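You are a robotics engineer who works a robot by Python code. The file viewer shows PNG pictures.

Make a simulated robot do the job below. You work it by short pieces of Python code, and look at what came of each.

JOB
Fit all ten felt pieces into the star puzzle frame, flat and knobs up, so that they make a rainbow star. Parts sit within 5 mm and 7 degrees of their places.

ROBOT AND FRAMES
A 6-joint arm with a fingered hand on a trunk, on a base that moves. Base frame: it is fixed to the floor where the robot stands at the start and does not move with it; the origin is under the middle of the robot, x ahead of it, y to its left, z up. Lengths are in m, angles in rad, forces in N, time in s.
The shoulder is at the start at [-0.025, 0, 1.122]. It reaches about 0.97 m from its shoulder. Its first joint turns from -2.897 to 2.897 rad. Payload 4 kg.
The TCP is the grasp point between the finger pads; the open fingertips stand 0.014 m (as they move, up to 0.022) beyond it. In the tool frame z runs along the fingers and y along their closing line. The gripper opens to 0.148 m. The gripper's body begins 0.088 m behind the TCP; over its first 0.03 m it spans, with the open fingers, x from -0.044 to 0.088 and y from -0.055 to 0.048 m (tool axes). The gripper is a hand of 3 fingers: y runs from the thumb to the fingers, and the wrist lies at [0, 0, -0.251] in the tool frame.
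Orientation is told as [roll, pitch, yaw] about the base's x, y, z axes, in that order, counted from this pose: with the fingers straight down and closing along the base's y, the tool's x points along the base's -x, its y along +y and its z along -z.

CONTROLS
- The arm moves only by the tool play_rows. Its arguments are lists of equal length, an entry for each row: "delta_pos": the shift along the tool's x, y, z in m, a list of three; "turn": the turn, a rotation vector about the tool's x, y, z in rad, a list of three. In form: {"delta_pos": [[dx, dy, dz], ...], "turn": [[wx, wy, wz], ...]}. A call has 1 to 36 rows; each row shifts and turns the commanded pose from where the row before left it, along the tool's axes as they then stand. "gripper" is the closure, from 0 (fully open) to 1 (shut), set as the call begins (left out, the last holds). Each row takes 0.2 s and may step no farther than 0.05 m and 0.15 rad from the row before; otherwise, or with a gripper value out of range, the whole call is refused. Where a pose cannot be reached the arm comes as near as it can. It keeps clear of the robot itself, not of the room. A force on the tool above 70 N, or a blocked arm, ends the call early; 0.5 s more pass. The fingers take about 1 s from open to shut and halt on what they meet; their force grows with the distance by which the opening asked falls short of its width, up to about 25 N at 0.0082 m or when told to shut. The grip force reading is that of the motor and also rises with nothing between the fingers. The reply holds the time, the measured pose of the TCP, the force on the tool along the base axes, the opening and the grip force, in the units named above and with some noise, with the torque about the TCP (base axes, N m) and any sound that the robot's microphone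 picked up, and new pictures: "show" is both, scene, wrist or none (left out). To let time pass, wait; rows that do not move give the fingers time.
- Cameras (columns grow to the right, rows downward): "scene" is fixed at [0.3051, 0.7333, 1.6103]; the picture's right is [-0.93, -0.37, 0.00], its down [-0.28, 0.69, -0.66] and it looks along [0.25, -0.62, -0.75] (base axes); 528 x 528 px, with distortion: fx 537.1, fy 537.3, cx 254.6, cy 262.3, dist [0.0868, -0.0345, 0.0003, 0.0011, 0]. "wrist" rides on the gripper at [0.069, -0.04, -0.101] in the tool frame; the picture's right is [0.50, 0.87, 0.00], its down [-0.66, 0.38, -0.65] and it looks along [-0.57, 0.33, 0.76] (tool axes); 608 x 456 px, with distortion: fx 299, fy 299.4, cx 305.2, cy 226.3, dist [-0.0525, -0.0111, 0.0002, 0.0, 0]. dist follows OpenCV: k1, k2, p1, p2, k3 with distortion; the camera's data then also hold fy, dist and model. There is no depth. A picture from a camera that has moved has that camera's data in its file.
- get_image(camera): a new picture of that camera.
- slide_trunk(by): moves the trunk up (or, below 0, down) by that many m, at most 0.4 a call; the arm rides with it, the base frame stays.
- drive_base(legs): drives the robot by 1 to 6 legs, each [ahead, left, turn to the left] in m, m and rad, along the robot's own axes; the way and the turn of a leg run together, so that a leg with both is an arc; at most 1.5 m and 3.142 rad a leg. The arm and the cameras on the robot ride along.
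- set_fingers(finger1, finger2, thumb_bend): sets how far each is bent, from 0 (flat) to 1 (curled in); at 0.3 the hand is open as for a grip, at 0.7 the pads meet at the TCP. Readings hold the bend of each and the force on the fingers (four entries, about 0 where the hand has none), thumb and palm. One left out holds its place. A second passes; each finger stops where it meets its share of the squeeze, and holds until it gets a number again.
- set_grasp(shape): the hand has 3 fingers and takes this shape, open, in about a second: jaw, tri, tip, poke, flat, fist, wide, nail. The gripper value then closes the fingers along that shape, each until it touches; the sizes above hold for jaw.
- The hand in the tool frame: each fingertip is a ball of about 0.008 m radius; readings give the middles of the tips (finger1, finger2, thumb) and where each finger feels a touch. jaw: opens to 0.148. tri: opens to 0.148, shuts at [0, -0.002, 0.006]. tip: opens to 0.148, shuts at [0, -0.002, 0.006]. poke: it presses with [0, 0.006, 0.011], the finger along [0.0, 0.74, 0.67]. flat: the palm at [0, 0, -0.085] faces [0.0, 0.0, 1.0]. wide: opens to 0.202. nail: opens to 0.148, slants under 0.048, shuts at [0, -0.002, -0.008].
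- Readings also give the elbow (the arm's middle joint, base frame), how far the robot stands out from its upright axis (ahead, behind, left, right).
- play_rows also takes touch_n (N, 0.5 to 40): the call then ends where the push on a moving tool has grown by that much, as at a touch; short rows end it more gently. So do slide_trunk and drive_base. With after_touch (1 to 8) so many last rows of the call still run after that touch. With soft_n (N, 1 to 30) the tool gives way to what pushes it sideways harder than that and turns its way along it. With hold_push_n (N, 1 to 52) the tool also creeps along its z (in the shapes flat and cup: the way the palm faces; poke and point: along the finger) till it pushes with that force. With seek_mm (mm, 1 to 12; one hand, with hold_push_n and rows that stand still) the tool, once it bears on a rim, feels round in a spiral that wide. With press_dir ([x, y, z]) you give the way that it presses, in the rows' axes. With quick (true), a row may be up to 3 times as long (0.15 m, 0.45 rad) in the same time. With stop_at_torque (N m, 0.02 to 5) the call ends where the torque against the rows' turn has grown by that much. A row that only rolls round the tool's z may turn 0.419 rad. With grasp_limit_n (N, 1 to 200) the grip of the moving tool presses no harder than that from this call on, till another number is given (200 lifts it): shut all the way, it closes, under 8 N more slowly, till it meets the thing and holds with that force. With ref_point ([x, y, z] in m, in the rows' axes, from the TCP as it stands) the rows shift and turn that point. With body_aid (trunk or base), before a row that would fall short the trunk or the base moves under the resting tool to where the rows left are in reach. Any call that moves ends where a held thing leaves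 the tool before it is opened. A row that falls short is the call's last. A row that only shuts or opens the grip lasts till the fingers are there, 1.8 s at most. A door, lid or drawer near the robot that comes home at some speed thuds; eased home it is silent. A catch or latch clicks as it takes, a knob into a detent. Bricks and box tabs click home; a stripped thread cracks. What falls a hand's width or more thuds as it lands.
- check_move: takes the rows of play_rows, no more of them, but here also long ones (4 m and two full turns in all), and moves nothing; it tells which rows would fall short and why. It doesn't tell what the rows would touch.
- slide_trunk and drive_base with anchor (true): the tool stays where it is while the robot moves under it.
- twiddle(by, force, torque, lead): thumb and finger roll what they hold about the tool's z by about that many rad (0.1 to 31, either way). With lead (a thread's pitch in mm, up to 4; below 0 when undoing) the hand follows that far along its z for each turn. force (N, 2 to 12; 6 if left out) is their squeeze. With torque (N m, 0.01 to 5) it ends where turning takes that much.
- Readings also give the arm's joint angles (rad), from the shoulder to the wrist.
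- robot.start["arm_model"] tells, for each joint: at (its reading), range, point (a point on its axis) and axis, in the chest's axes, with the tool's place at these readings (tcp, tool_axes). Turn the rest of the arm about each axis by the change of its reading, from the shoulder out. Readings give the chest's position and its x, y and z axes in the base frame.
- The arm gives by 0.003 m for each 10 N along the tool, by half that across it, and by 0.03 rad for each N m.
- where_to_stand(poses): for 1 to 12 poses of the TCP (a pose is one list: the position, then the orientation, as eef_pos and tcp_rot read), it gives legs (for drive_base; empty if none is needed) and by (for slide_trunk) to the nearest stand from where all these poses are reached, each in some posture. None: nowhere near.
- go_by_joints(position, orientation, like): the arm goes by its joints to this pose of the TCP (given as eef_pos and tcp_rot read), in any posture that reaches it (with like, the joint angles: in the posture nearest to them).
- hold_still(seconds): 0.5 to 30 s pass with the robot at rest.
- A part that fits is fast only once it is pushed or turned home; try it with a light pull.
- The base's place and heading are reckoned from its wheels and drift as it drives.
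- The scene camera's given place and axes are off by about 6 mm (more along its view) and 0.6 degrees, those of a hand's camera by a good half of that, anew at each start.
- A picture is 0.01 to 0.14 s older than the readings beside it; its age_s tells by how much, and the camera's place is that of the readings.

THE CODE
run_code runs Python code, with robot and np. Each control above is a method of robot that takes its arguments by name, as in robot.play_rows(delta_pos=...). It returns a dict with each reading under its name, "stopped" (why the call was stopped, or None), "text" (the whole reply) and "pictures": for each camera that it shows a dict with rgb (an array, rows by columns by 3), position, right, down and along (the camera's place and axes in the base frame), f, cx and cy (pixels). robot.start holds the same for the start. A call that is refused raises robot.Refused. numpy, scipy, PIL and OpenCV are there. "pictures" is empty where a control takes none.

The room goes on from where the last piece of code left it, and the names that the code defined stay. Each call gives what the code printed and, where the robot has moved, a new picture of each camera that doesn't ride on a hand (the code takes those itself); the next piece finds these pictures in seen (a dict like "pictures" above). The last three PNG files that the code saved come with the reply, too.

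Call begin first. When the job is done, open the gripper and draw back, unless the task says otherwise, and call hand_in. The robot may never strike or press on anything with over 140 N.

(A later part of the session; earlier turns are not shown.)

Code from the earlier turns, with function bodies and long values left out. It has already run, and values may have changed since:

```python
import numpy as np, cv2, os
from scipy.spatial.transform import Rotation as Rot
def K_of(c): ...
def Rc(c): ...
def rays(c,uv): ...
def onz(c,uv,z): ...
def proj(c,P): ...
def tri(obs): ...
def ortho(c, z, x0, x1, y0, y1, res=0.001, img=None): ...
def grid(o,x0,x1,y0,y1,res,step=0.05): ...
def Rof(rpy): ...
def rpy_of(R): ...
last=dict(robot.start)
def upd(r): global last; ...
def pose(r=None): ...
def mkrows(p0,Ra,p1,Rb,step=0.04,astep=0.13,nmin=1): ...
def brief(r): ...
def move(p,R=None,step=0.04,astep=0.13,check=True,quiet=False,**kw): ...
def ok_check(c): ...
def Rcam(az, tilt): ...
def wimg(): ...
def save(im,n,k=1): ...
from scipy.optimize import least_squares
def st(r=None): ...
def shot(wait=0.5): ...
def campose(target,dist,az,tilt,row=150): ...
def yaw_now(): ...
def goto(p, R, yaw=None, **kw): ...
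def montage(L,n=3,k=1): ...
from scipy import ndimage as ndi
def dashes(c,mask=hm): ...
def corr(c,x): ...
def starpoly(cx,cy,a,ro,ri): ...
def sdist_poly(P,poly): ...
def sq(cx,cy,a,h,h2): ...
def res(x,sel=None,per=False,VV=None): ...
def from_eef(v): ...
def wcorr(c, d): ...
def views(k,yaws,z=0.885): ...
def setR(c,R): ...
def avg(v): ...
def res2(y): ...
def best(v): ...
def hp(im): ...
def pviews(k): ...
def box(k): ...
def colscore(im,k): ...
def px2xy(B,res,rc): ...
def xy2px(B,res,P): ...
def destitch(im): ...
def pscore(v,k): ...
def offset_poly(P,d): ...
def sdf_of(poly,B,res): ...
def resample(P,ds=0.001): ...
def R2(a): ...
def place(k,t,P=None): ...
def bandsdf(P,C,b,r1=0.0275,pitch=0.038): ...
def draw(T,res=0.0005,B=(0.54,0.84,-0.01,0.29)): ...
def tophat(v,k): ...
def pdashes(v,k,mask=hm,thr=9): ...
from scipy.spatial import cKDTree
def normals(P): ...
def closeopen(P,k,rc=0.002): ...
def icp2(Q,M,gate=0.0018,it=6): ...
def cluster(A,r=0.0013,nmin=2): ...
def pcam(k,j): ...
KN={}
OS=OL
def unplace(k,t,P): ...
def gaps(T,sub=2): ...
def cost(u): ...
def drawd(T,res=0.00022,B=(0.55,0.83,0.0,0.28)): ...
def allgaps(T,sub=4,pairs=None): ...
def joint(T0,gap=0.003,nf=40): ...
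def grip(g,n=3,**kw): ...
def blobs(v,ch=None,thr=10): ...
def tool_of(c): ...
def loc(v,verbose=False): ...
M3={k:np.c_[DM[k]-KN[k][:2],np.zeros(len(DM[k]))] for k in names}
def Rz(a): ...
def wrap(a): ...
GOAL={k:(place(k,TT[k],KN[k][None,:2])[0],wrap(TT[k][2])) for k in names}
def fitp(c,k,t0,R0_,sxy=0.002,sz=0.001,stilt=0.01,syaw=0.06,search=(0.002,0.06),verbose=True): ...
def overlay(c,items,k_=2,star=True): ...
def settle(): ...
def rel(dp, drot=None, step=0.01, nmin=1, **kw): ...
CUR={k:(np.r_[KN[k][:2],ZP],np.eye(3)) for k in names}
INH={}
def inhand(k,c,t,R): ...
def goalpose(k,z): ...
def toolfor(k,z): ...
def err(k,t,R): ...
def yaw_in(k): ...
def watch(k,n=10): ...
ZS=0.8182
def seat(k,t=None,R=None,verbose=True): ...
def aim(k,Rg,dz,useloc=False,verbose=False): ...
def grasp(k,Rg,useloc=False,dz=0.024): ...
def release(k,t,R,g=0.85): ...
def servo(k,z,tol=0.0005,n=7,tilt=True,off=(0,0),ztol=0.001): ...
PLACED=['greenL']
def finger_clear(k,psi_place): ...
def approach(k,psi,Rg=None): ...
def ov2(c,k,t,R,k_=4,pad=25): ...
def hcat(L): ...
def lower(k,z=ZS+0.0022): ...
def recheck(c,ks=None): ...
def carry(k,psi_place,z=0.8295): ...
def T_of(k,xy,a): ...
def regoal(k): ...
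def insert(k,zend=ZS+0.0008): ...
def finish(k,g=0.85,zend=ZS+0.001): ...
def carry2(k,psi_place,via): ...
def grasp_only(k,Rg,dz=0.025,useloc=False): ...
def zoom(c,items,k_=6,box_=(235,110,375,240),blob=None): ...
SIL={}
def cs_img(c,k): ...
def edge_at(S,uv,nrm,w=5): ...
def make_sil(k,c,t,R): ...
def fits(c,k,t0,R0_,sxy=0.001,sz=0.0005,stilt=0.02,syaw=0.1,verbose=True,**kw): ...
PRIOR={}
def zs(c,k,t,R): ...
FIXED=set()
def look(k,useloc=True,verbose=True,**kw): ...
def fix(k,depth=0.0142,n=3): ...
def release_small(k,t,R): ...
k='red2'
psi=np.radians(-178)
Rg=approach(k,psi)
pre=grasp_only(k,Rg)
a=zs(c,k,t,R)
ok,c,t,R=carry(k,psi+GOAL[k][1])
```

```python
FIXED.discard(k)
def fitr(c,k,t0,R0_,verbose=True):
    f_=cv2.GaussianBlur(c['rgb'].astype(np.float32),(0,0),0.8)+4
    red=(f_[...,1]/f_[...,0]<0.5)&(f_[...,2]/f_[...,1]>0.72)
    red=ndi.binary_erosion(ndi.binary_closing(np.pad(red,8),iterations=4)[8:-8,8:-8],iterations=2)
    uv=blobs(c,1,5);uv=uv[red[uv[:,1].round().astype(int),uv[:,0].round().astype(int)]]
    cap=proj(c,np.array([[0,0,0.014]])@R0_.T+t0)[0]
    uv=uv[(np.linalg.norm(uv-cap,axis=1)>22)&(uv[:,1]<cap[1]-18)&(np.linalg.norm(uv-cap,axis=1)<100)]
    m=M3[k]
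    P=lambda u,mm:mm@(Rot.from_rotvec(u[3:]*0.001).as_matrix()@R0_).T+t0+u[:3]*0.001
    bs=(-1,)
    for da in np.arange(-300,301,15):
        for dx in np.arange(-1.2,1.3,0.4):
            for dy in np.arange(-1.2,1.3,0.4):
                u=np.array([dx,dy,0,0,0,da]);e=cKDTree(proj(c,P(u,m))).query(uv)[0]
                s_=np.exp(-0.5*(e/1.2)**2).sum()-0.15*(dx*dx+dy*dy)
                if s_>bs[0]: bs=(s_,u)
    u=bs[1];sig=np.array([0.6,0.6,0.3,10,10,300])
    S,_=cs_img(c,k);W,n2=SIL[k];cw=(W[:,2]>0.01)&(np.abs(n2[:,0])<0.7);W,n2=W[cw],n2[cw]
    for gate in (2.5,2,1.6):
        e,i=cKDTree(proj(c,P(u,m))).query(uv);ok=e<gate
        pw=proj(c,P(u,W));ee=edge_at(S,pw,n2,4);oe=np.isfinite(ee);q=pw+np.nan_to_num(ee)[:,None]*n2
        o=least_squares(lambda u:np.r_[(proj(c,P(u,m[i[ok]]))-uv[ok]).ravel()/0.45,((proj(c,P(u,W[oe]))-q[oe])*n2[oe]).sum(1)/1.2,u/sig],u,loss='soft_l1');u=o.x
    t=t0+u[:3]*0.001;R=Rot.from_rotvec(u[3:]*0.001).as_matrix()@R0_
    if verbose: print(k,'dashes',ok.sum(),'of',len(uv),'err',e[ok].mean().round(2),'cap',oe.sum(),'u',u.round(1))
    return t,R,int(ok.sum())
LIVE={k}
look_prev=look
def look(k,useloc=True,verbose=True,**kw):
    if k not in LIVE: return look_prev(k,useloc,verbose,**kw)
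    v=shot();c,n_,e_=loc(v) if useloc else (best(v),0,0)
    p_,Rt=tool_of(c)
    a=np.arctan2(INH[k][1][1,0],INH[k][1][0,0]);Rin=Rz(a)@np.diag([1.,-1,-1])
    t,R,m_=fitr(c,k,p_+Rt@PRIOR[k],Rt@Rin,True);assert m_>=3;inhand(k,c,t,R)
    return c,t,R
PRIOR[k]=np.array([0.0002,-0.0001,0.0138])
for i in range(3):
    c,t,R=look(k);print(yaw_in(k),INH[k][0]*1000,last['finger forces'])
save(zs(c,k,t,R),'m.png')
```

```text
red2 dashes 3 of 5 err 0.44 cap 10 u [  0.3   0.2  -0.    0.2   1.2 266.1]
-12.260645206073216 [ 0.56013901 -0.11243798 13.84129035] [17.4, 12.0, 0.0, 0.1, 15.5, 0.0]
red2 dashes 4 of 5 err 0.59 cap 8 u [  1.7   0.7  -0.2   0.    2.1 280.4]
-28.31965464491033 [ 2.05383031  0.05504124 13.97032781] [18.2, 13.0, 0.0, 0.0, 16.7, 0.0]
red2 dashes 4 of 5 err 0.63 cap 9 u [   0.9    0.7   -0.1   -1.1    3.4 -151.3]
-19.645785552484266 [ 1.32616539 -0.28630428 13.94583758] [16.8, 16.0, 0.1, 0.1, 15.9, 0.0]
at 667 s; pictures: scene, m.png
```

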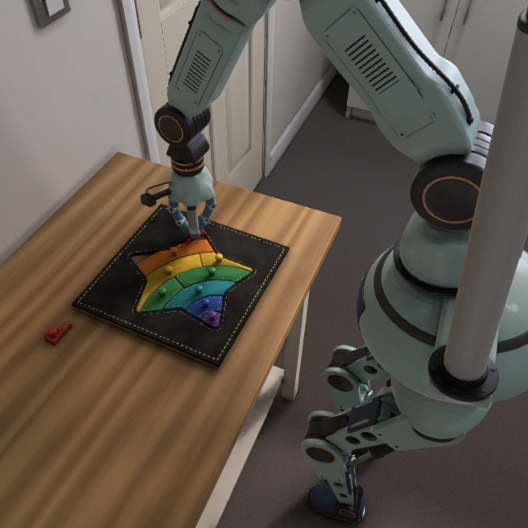

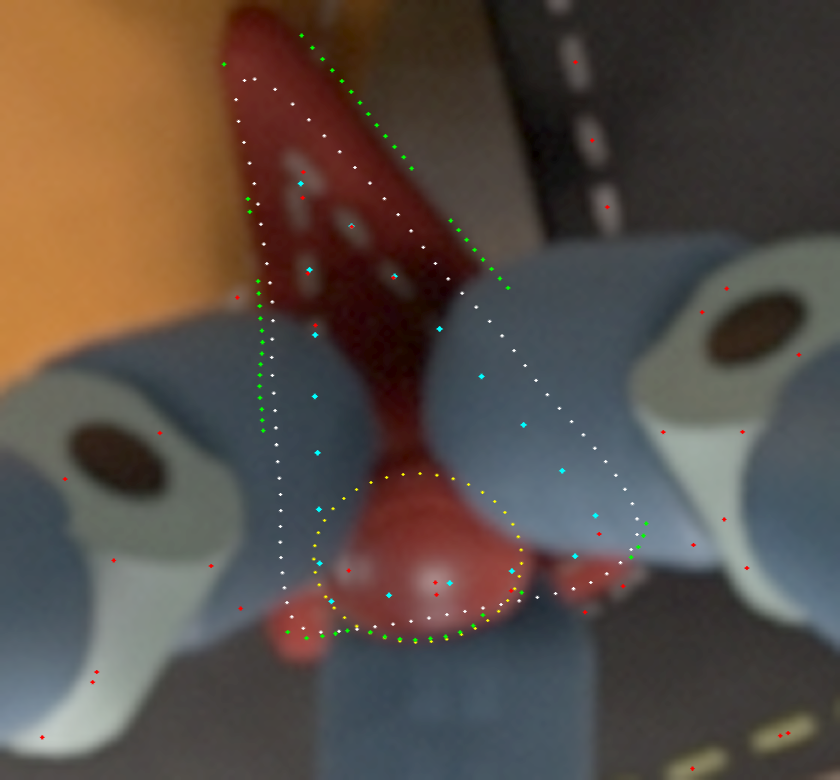

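```python
L=[]
for i in range(8):
    v=shot();print(last['time'],last['fingertips'],last['finger forces'],last['grip_width'],last['force']);L.append(zoom(v,[],3))
save(montage(L,4),'m.png')
```

```text
667.0 [[0.006, 0.0081, 0.0034], [-0.0139, 0.0019, 0.0061], [-0.0005, -0.0116, 0.004]] [11.2, 17.7, 0.0, 0.0, 15.2, 0.1] 0.0115 [0.5, 0.0, 1.1]
667.5 [[0.0031, 0.009, 0.0043], [-0.0146, 0.0014, 0.0068], [0.0001, -0.01, 0.0044]] [14.3, 19.9, 0.1, 0.0, 18.7, 0.0] 0.0113 [0.2, -0.4, 0.4]
668.1 [[0.0052, 0.0067, 0.0037], [-0.0134, 0.0029, 0.0057], [0.0001, -0.01, 0.0044]] [19.5, 21.4, 0.0, 0.0, 19.9, 0.0] 0.0113 [0.1, -0.3, -1.1]
668.6 [[0.0096, 0.0063, 0.005], [-0.0104, 0.0066, 0.0058], [0.0001, -0.01, 0.0044]] [22.5, 20.2, 0.0, 0.0, 20.6, 0.0] 0.0116 [-0.7, -0.7, 1.0]
669.1 [[0.0131, 0.0014, 0.0058], [-0.0066, 0.0088, 0.0047], [0.0001, -0.01, 0.0044]] [17.7, 11.8, 0.0, 0.0, 14.2, 0.0] 0.0108 [-0.4, -0.1, -0.3]
669.6 [[0.0134, 0.0004, 0.007], [-0.0043, 0.0094, 0.0047], [0.0001, -0.01, 0.0044]] [19.0, 13.6, 0.0, 0.0, 16.8, 0.1] 0.0109 [0.4, -0.4, 0.0]
670.1 [[0.0129, 0.0027, 0.0055], [-0.0064, 0.0074, 0.0055], [-0.0001, -0.0122, 0.0049]] [17.1, 16.1, 0.0, 0.1, 15.1, 0.1] 0.0105 [0.4, -0.4, -1.0]
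670.6 [[0.0033, 0.0091, 0.0037], [-0.0148, 0.0015, 0.0063], [0.0003, -0.0106, 0.0039]] [10.1, 18.5, 0.0, 0.0, 16.0, 0.1] 0.0106 [-0.1, -0.1, -0.4]
at 671 s; pictures: scene, m.png
```

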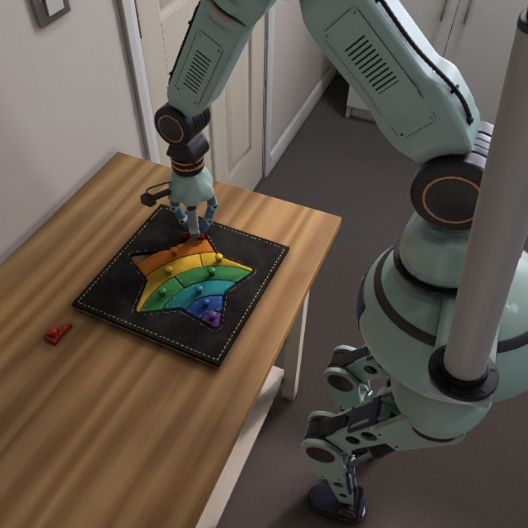

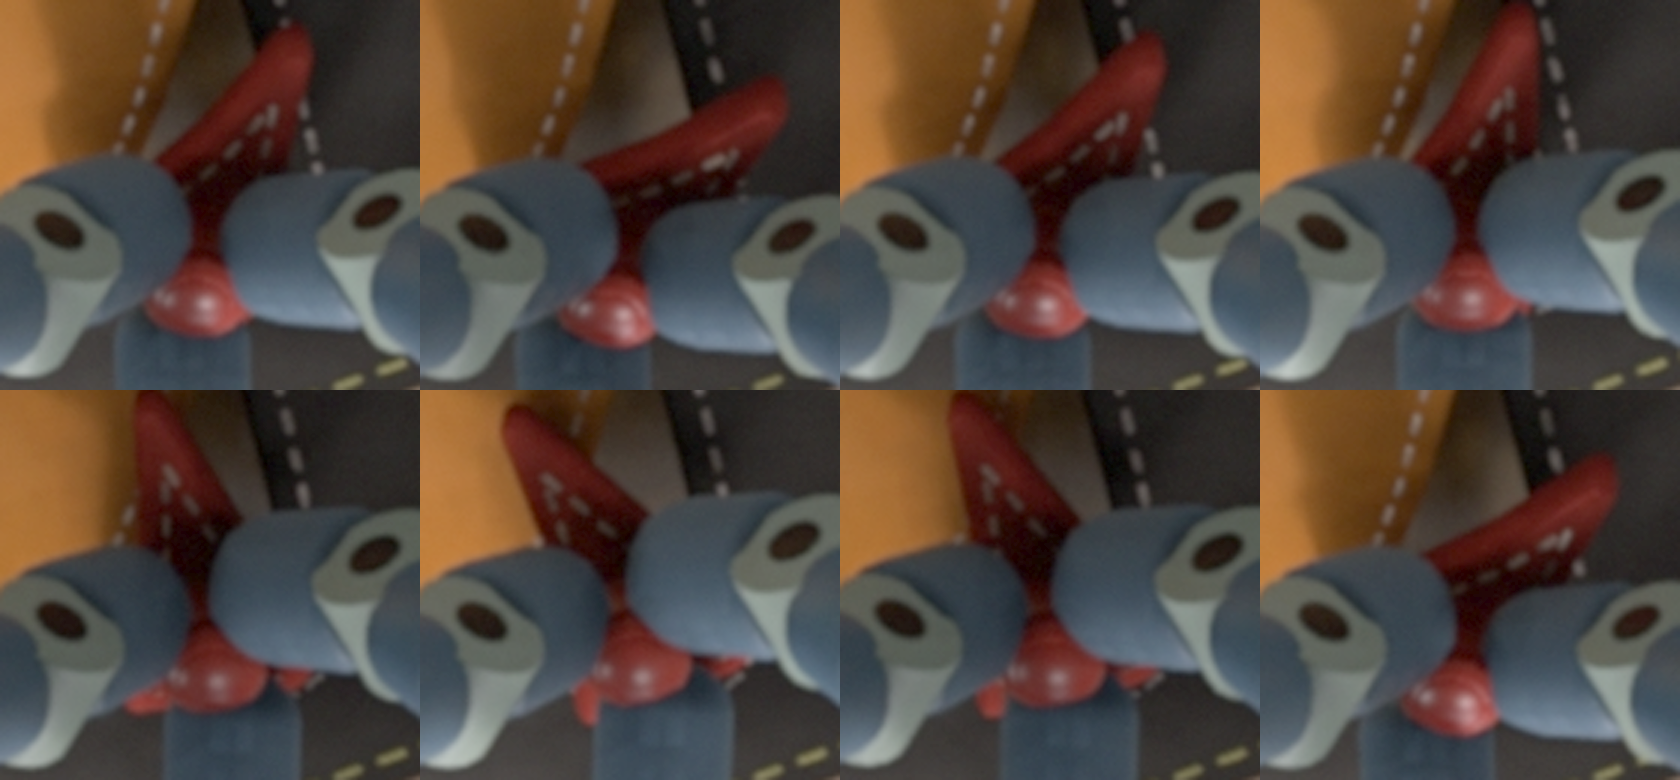

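```python
r=grip(1.0,4,grasp_limit_n=8)
L=[]
for i in range(8):
    v=shot();print(last['time'],last['fingertips'],last['finger forces'],last['grip_width'],last['force']);L.append(zoom(v,[],3))
save(montage(L,4),'m.png')
```

```text
672.4 [[0.011, 0.0057, 0.0052], [-0.0108, 0.0054, 0.0056], [0.0002, -0.0131, 0.0045]] [5.1, 4.9, 0.0, 0.0, 3.7, 0.0] 0.0118 [0.0, -0.3, 0.1]
672.9 [[0.011, 0.0057, 0.0052], [-0.0108, 0.0054, 0.0056], [0.0002, -0.0131, 0.0045]] [5.0, 4.9, 0.0, 0.0, 3.6, 0.1] 0.0119 [0.3, 0.6, 1.1]
673.4 [[0.011, 0.0057, 0.0052], [-0.0108, 0.0054, 0.0056], [0.0002, -0.0131, 0.0045]] [5.0, 4.9, 0.1, 0.0, 3.7, 0.0] 0.0119 [0.5, 0.4, -0.6]
674.0 [[0.011, 0.0057, 0.0052], [-0.0108, 0.0054, 0.0056], [0.0002, -0.0131, 0.0045]] [5.0, 5.0, 0.0, 0.0, 3.8, 0.1] 0.0119 [-0.2, -0.1, 0.2]
674.5 [[0.011, 0.0057, 0.0052], [-0.0108, 0.0054, 0.0056], [0.0002, -0.0131, 0.0045]] [5.0, 4.9, 0.1, 0.0, 3.7, 0.0] 0.0119 [0.4, 0.1, 0.4]
675.0 [[0.011, 0.0057, 0.0052], [-0.0108, 0.0054, 0.0056], [0.0002, -0.0131, 0.0045]] [5.0, 4.9, 0.1, 0.0, 3.7, 0.0] 0.0119 [0.1, -0.4, 0.7]
675.5 [[0.0108, 0.0059, 0.0052], [-0.0108, 0.0054, 0.0056], [0.0002, -0.0131, 0.0045]] [5.0, 5.4, 0.0, 0.0, 3.8, 0.0] 0.0126 [-0.5, -0.3, 0.2]
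676.0 [[0.0108, 0.0059, 0.0052], [-0.0108, 0.0054, 0.0056], [0.0002, -0.0131, 0.0045]] [4.9, 5.5, 0.0, 0.0, 3.7, 0.0] 0.0126 [-0.1, -0.2, -0.9]
at 676 s; pictures: scene, m.png
```

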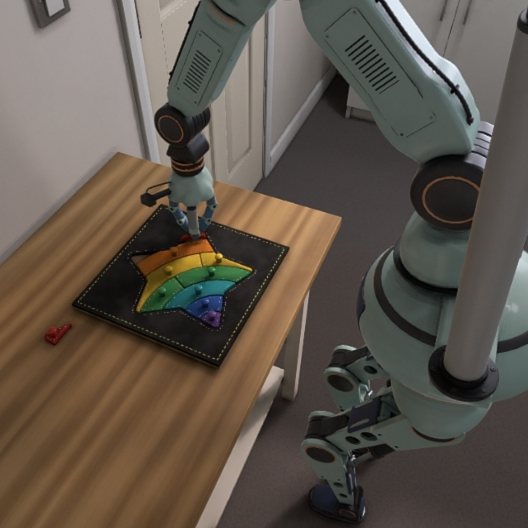

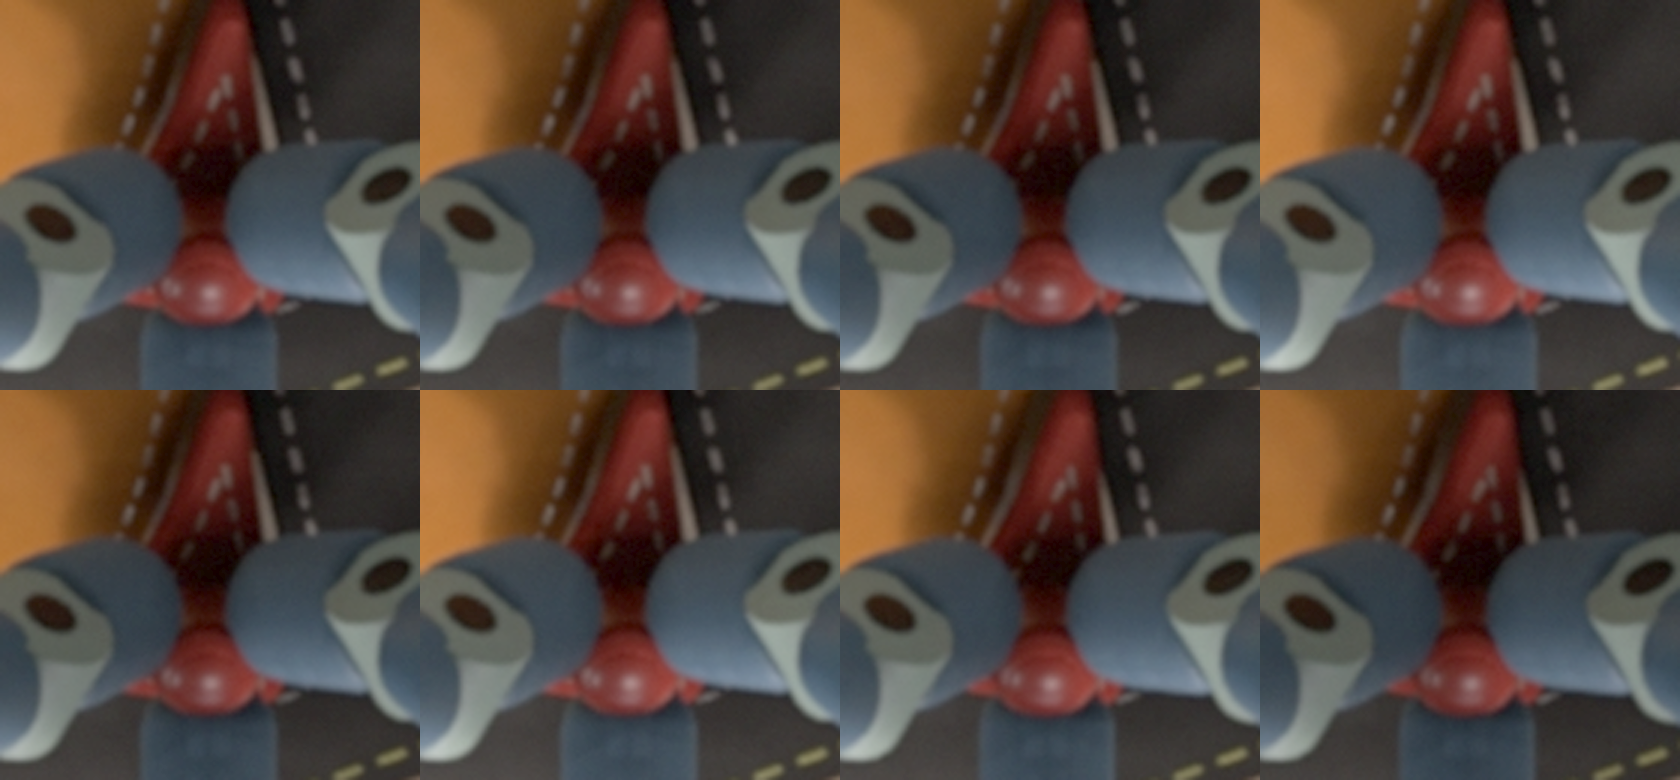

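```python
INH[k]=(INH[k][0],Rz(np.radians(8))@np.diag([1.,-1,-1]))
PRIOR[k]=np.array([0.0002,-0.0001,0.0143])
for i in range(3):
    c,t,R=look(k);print(yaw_in(k),INH[k][0]*1000,last['finger forces'],t)
save(np.hstack([zoom(c,[(k,t,R)],box_=(235,95,375,235),blob=k),zoom(pre[0],[(k,pre[1],pre[2])],box_=(235,95,375,235),blob=k)]),'m.png')
```

```text
red2 dashes 5 of 6 err 0.65 cap 10 u [-0.4 -0.1  0.1  0.8  1.6 -0.9]
8.055296656267961 [-0.22313003 -0.25542796 14.16836264] [5.0, 5.5, 0.0, 0.0, 3.7, 0.0] [0.70997597 0.04510876 0.82892783]
red2 dashes 5 of 6 err 0.64 cap 10 u [-0.5 -0.1  0.1  0.8  1.5 -1.7]
8.152764411349956 [-0.25963755 -0.27265044 14.18731684] [4.9, 5.5, 0.1, 0.1, 3.7, 0.1] [0.70996933 0.04505037 0.82888717]
red2 dashes 5 of 6 err 0.66 cap 10 u [-0.5 -0.1  0.1  0.8  1.5 -0.5]
8.180765247658488 [-0.28497555 -0.25477947 14.19049268] [4.9, 5.4, 0.0, 0.0, 3.6, 0.0] [0.70990051 0.0450715  0.8290111 ]
at 678 s; pictures: scene, m.png
```

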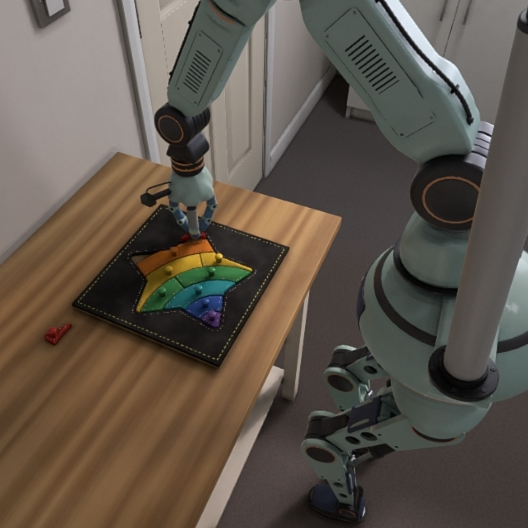

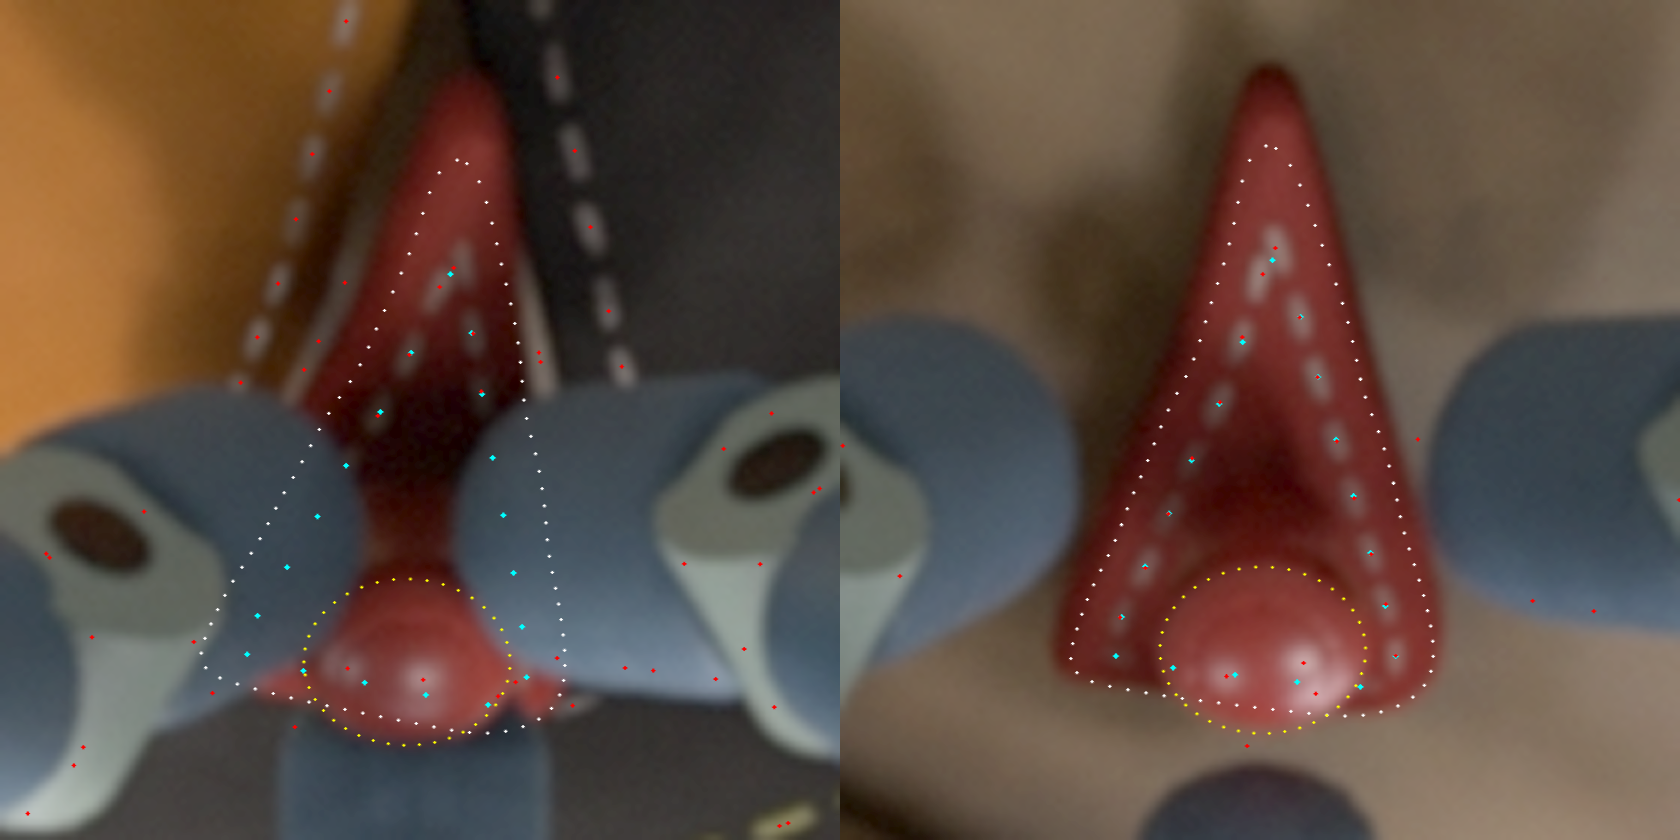

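```python
ok,c,t,R=servo(k,0.829,tol=0.0006,tilt=False)
ok2,c,t,R=insert(k,ZS+0.0008);print(ok,ok2)
save(zoom(c,[(k,t,R)],box_=(235,95,375,235),blob=k),'m.png')
```

```text
red2 dashes 5 of 6 err 0.62 cap 10 u [-0.5 -0.1  0.1  0.8  1.4  1.1]
 servo 0 err mm [ 0.43  0.17 -0.08] rot deg [ 1.29  0.97 -4.95] max [2.94 0.47] F [0.3, -0.1, -1.1]
red2 dashes 4 of 7 err 0.22 cap 10 u [-0.6  0.2  0.  -0.8 -0.7 23.6]
 servo 1 err mm [-0.52  0.25 -0.81] rot deg [1.2  0.91 1.07] max [1.15 0.44] F [0.0, -1.0, 0.9]
red2 dashes 4 of 7 err 0.27 cap 10 u [-0.5  0.2 -0.  -0.7 -0.6  7. ]
 servo 2 err mm [-0.14 -0.7   0.65] rot deg [1.23 0.83 0.67] max [0.93 0.45] F [0.5, 0.8, -0.3]
red2 dashes 5 of 6 err 0.58 cap 10 u [ -0.8   0.4   0.1  -0.2   0.8 -49.7]
 servo 3 err mm [-0.62  0.18 -0.36] rot deg [ 1.27  0.82 -2.65] max [1.51 0.45] F [0.3, -0.3, 0.0]
red2 dashes 4 of 6 err 0.42 cap 10 u [-0.7  0.3  0.   0.  -1.4 11.2]
 servo 4 err mm [ 0.66  0.53 -0.5 ] rot deg [1.07 0.92 0.64] max [1.04 0.4 ] F [-0.2, 0.6, 0.2]
red2 dashes 4 of 6 err 0.33 cap 10 u [-0.7  0.3  0.   0.2 -1.2  1.3]
 servo 5 err mm [ 0.48  0.54 -0.5 ] rot deg [1.15 0.84 0.24] max [0.78 0.42] F [0.4, -0.7, 0.5]
red2 dashes 5 of 7 err 0.39 cap 10 u [-0.8  0.3 -0.   0.4 -1.1 -2.2]
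  ins off [ 0.42  0.54 10.29] [1.17 0.84 0.09] max [0.71 0.43] [-0.1, 0.3, 0.3] [-0.01, 0.03, 0.0]
red2 dashes 4 of 6 err 0.17 cap 10 u [-0.6 -0.  -0.1 -0.  -0.8  8.4]
  ins off [ 0.1  -0.75  8.02] [1.25 0.81 0.49] max [0.93 0.45] [0.2, -0.4, -0.9] [0.0, -0.02, 0.0]
red2 dashes 4 of 6 err 0.27 cap 10 u [-0.7  0.1 -0.  -0.4 -0.9 -9.8]
  ins off [-0.13  0.73  4.85] [ 1.12  0.86 -0.02] max [0.74 0.41] [0.4, 0.1, 0.7] [0.02, 0.02, -0.01]
red2 dashes 5 of 7 err 0.73 cap 10 u [-0.7  0.4  0.  -0.2 -0.   4.8]
  ins off [-0.03  1.05  1.9 ] [1.23 0.92 0.28] max [1.14 0.45] [0.8, 0.1, 0.1] [0.03, 0.0, 0.03]
red2 dashes 4 of 6 err 0.32 cap 10 u [-0.7  0.1 -0.  -0.9 -0.3  1.9]
  ins off [-1.04  0.2   0.93] [1.23 0.82 0.31] max [1.21 0.44] [0.2, -0.8, -0.6] [0.01, -0.02, -0.01]
True True
at 690 s; pictures: scene, m.png
```

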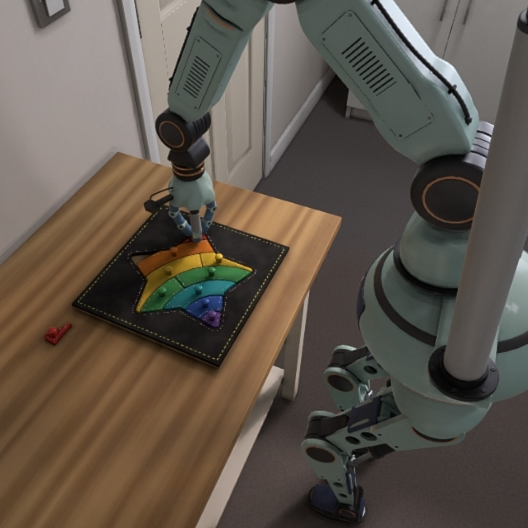

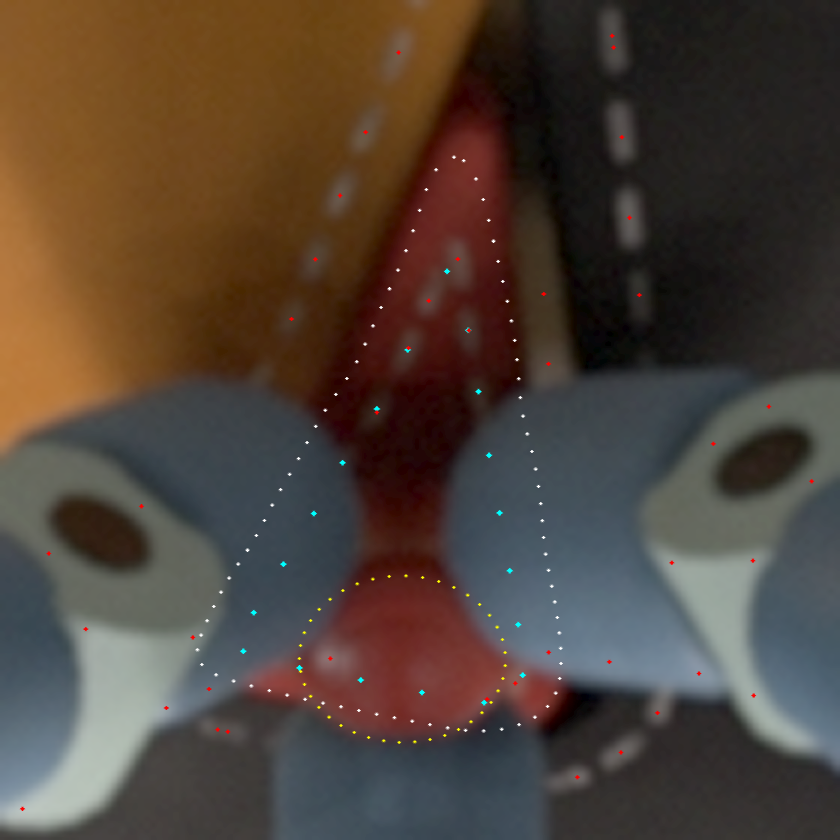

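```python
c,t,R=release_small(k,t,R);recheck(c,['orange','yellowS','greenL'])
a=zoom(c,[(k,t,R)],box_=(235,80,375,210))
k='red1';regoal(k)
tail=OS[k][np.linalg.norm(OS[k]-KN[k][:2],axis=1).argmax()]-KN[k][:2];td=np.degrees(np.arctan2(tail[1],tail[0]));print('tail dir',td)
psi=np.radians(td-210+(360 if td-210<-240 else 0));print(np.degrees(psi),np.degrees(psi+GOAL[k][1]))
save(a,'m.png')
```

```text
red2 n 14 / 19 err 0.32 t [0.7078 0.0449 0.8179] rpy deg [-0.78 -0.26 23.36] sd [ 0.2  0.3  0.8 15.6 16.2  4.7]
   red2 off goal mm [-1.69 -0.07 -0.32] deg [-0.61 -0.56 -0.65] max [1.91 0.23] frame pts 63
   orange n 30 / 70 off mm [ 0.1   0.4  -0.01] deg [ 0.2   0.53 -0.43] 
   yellowS n 31 / 40 off mm [-0.16  0.3   0.33] deg [ 0.25 -0.16 -0.38] 
   greenL n 37 / 62 off mm [-0.19 -0.48  0.18] deg [0.   0.1  0.25] 
regoal red1 [ 0.1  -0.02 -0.22] {('red1', 'frame'): 1.9, ('orange', 'red1'): 2.2}
tail dir -112.28365952721553
37.71634047278445 15.065536437494112
at 694 s; pictures: scene, m.png
```

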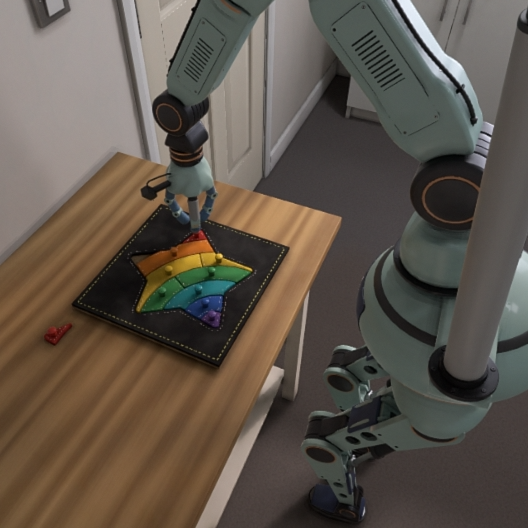

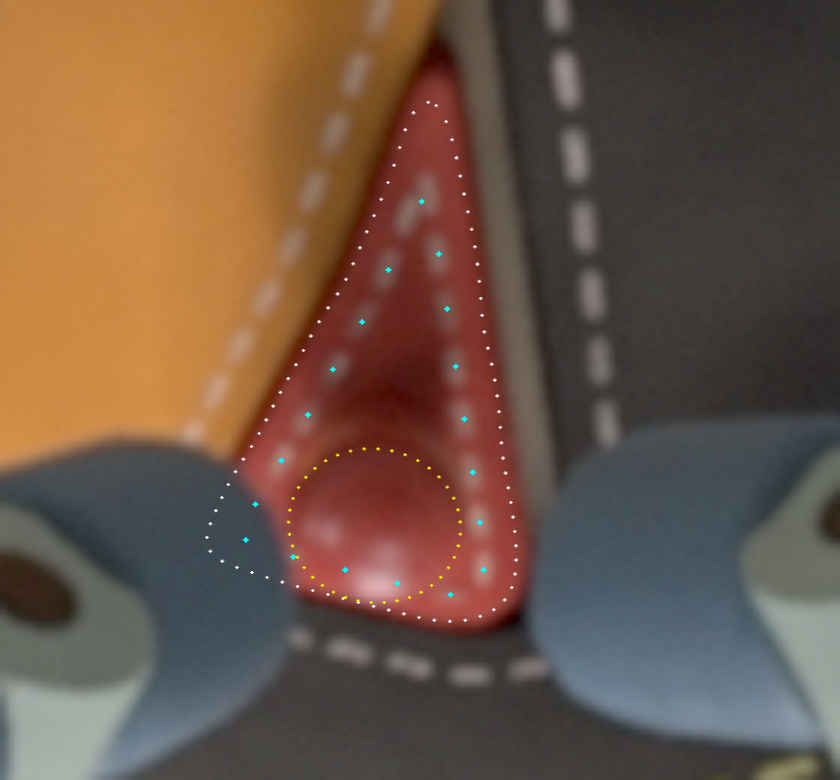

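```python
def grasp_soft(k,Rg,dz=0.025,useloc=False):
    d,w,c,t,R=aim(k,Rg,dz,useloc)
    assert np.linalg.norm(d)<0.012
    if np.linalg.norm(d[:2])>0.0015: rel(d,w,nmin=2);d,w,c,t,R=aim(k,Rg,dz,useloc)
    r=rel(d+[0,0,-dz+0.001],w*(np.linalg.norm(w)>0.012),step=0.004,touch_n=4)
    assert not r['stopped'],r['stopped']
    for i in range(5):
        d,w,c,t,R=aim(k,Rg,0,useloc)
        if np.linalg.norm(d[:2])<0.0008 and abs(d[2])<0.0006: break
        if i<4: rel(d*0.75,w*(np.linalg.norm(w)>0.012),nmin=2)
    inhand(k,c,t,R);pre=(c,t,R)
    r=grip(1.0,8,grasp_limit_n=9)
    print(' grip',r['grip_width'],r['finger forces'],r['force'],r['fingertips'])
    return pre
Rg=approach(k,psi)
pre=grasp_soft(k,Rg)
make_sil(k,*pre);PRIOR[k]=np.array([0.0002,-0.0001,0.0143]);LIVE.add(k)
rel([0,0,0.012],step=0.004)
for i in range(2):
    c,t,R=look(k,False);print(yaw_in(k),INH[k][0]*1000,last['finger forces'],t)
save(np.hstack([zoom(c,[(k,t,R)],box_=(235,95,375,235),blob=k),zoom(pre[0],[(k,pre[1],pre[2])],box_=(235,95,375,235),blob=k)]),'m.png')
```

```text
aim n 14 / 18 d mm [ 0.04 -1.48 -1.84]
 aim n 14 / 18 d mm [-0.07 -1.94 -1.15]
 aim n 14 / 18 d mm [-0.62 -0.58  0.25]
 aim n 15 / 18 d mm [ 0.99 -0.09  0.39]
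 aim n 14 / 18 d mm [ 0.78  1.08 -0.12]
 aim n 15 / 18 d mm [-0.96  0.11  0.52]
 grip 0.0093 [8.4, 8.8, 0.0, 0.1, 7.7, 0.1] [-0.2, 0.8, 0.8] [[0.0111, 0.0064, 0.006], [-0.0096, 0.0047, 0.0065], [0.0004, -0.0121, 0.0045]]
silhouette pts 53
red1 dashes 6 of 6 err 0.36 cap 9 u [-1.3 -1.2 -0.7 -0.1 -0.1 36.5]
-144.4847011932574 [ 2.01018508 -0.24377339 14.95374881] [8.3, 8.8, 0.1, 0.0, 7.8, 0.0] [0.83980873 0.35316896 0.82225646]
red1 dashes 6 of 6 err 0.41 cap 9 u [-1.3 -1.1 -0.8 -0.4 -0.4 -3.6]
-144.28091066339167 [ 1.89426399 -0.21163418 15.07824996] [8.3, 8.7, 0.0, 0.0, 7.9, 0.0] [0.83988858 0.35331858 0.82213604]
at 716 s; pictures: scene, m.png
```

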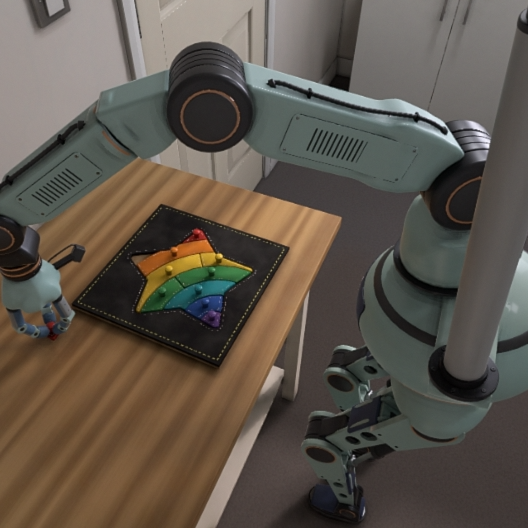

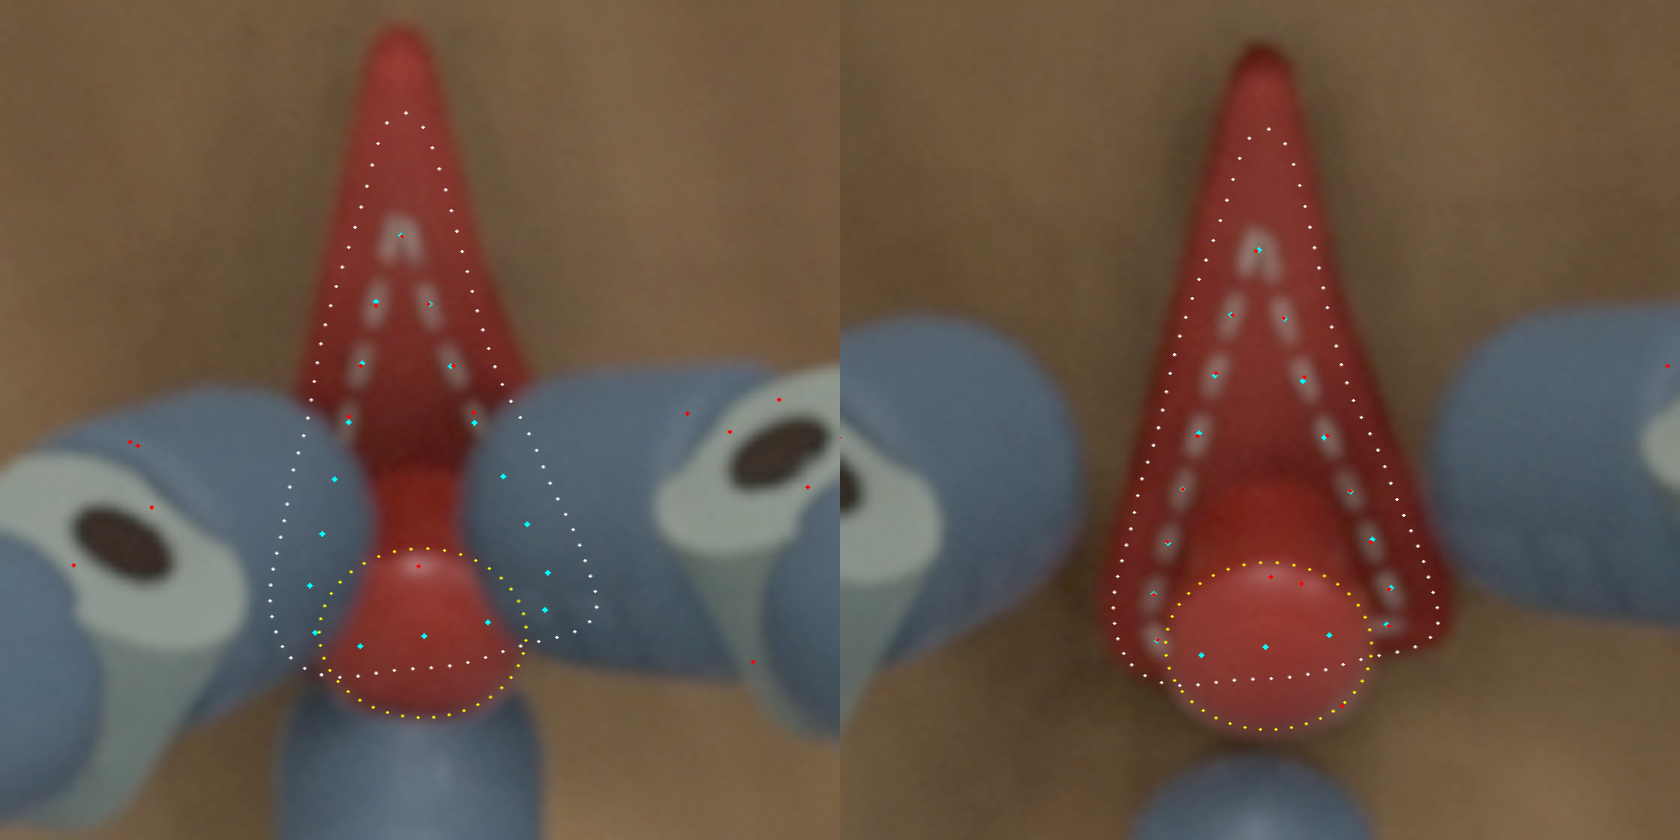

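```python
PRIOR[k]=np.array([0.0014,-0.0002,0.0153])
ok,c,t,R=carry(k,psi+GOAL[k][1]);print(ok,last['finger forces'])
save(zoom(c,[(k,t,R)],box_=(235,85,375,235),blob=k),'m.png');save(overlay(c,[(k,t,R)]+[(j,*CUR[j]) for j in ['orange']]),'w.png')
```

```text
red1 dashes 6 of 6 err 0.42 cap 9 u [-0.2 -0.1 -0.2 -2.1 -0.3 -0.9]
red1 dashes 6 of 8 err 0.6 cap 9 u [ 0.  -0.1 -0.2 -3.7  0.8  1.5]
red1 dashes 6 of 7 err 0.73 cap 9 u [0. 0. 0. 0. 0. 0.]
 servo 0 err mm [0.14 1.2  1.65] rot deg [ 0.2   0.16 -0.27] max [1.31 0.06] F [0.1, -0.3, 0.5]
red1 dashes 6 of 6 err 0.6 cap 9 u [-0.1  0.1 -0.2 -2.3 -0.4 17.7]
 servo 0 err mm [-0.71  0.96  0.26] rot deg [0.   0.13 0.7 ] max [1.38 0.05] F [-0.2, -0.9, -0.5]
red1 dashes 6 of 6 err 0.61 cap 9 u [0. 0. 0. 0. 0. 0.]
 servo 1 err mm [-0.06  0.14  0.21] rot deg [0.19 0.21 0.26] max [0.23 0.07] F [0.0, -0.6, -0.9]
True [8.6, 7.9, 0.0, 0.0, 7.9, 0.0]
at 726 s; pictures: scene, m.png, w.png
```

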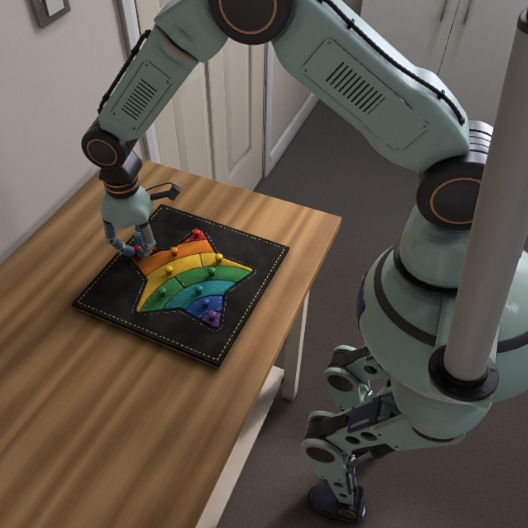

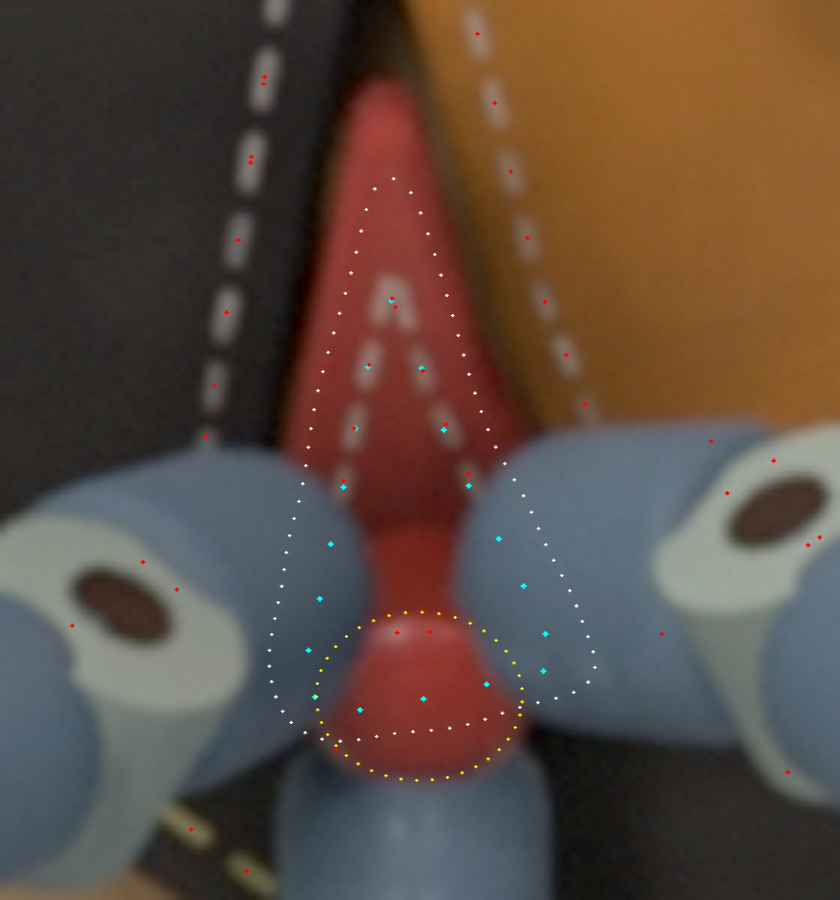

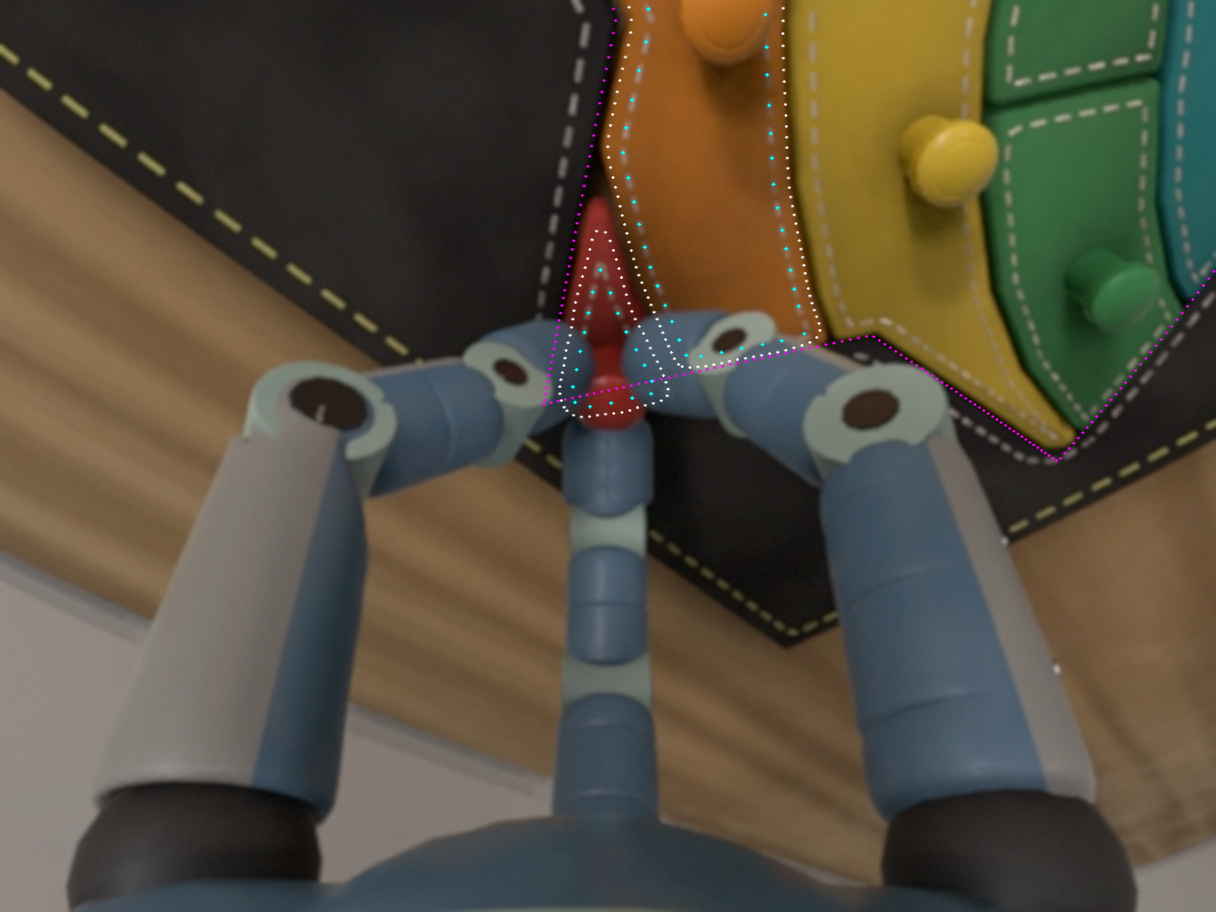

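```python
ok,c,t,R=insert(k,ZS+0.0008);print(ok);a=zoom(c,[(k,t,R)],box_=(235,85,375,215))
if ok: c,t,R=release_small(k,t,R)
save(np.hstack([a,zoom(c,[(k,t,R)],box_=(235,80,375,210))]),'m.png')
```

```text
red1 dashes 6 of 6 err 0.69 cap 9 u [0. 0. 0. 0. 0. 0.]
  ins off [-0.06  0.15 11.55] [0.21 0.2  0.28] max [0.24 0.07] [0.9, 0.1, -0.3] [-0.02, 0.02, 0.0]
red1 dashes 7 of 7 err 0.54 cap 9 u [ -0.    0.1  -0.1  -4.5   1.3 -18.9]
  ins off [1.09 1.8  9.12] [-0.18  0.25 -0.93] max [2.29 0.17] [-0.1, -0.1, -0.6] [0.0, 0.0, -0.03]
red1 dashes 7 of 7 err 0.66 cap 9 u [0. 0. 0. 0. 0. 0.]
  ins off [ 0.22 -0.15  6.88] [ 0.11  0.19 -0.4 ] max [0.36 0.05] [-0.1, 0.9, 0.6] [0.01, 0.04, -0.02]
red1 dashes 7 of 8 err 0.54 cap 9 u [0. 0. 0. 0. 0. 0.]
  ins off [ 0.54 -0.41  2.81] [ 0.26  0.22 -0.21] max [0.73 0.08] [-0.3, -0.5, 0.5] [-0.01, -0.01, 0.02]
red1 dashes 7 of 8 err 0.73 cap 9 u [ 0.  -0.1 -0.2 -4.3  0.8  4.4]
  ins off [-0.74  0.52  1.14] [-0.03  0.28  0.02] max [0.91 0.12] [-0.3, 0.1, 0.6] [-0.01, -0.02, 0.02]
True
red1 n 14 / 18 err 0.23 t [0.789  0.1399 0.8181] rpy deg [ -0.17  -0.91 -22.69] sd [ 0.3  0.2  0.8 16.8 17.4  5.9]
   red1 off goal mm [-1.23 -0.17 -0.15] deg [-0.51 -0.77 -0.04] max [1.26 0.22] frame pts 49
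at 737 s; pictures: scene, m.png
```

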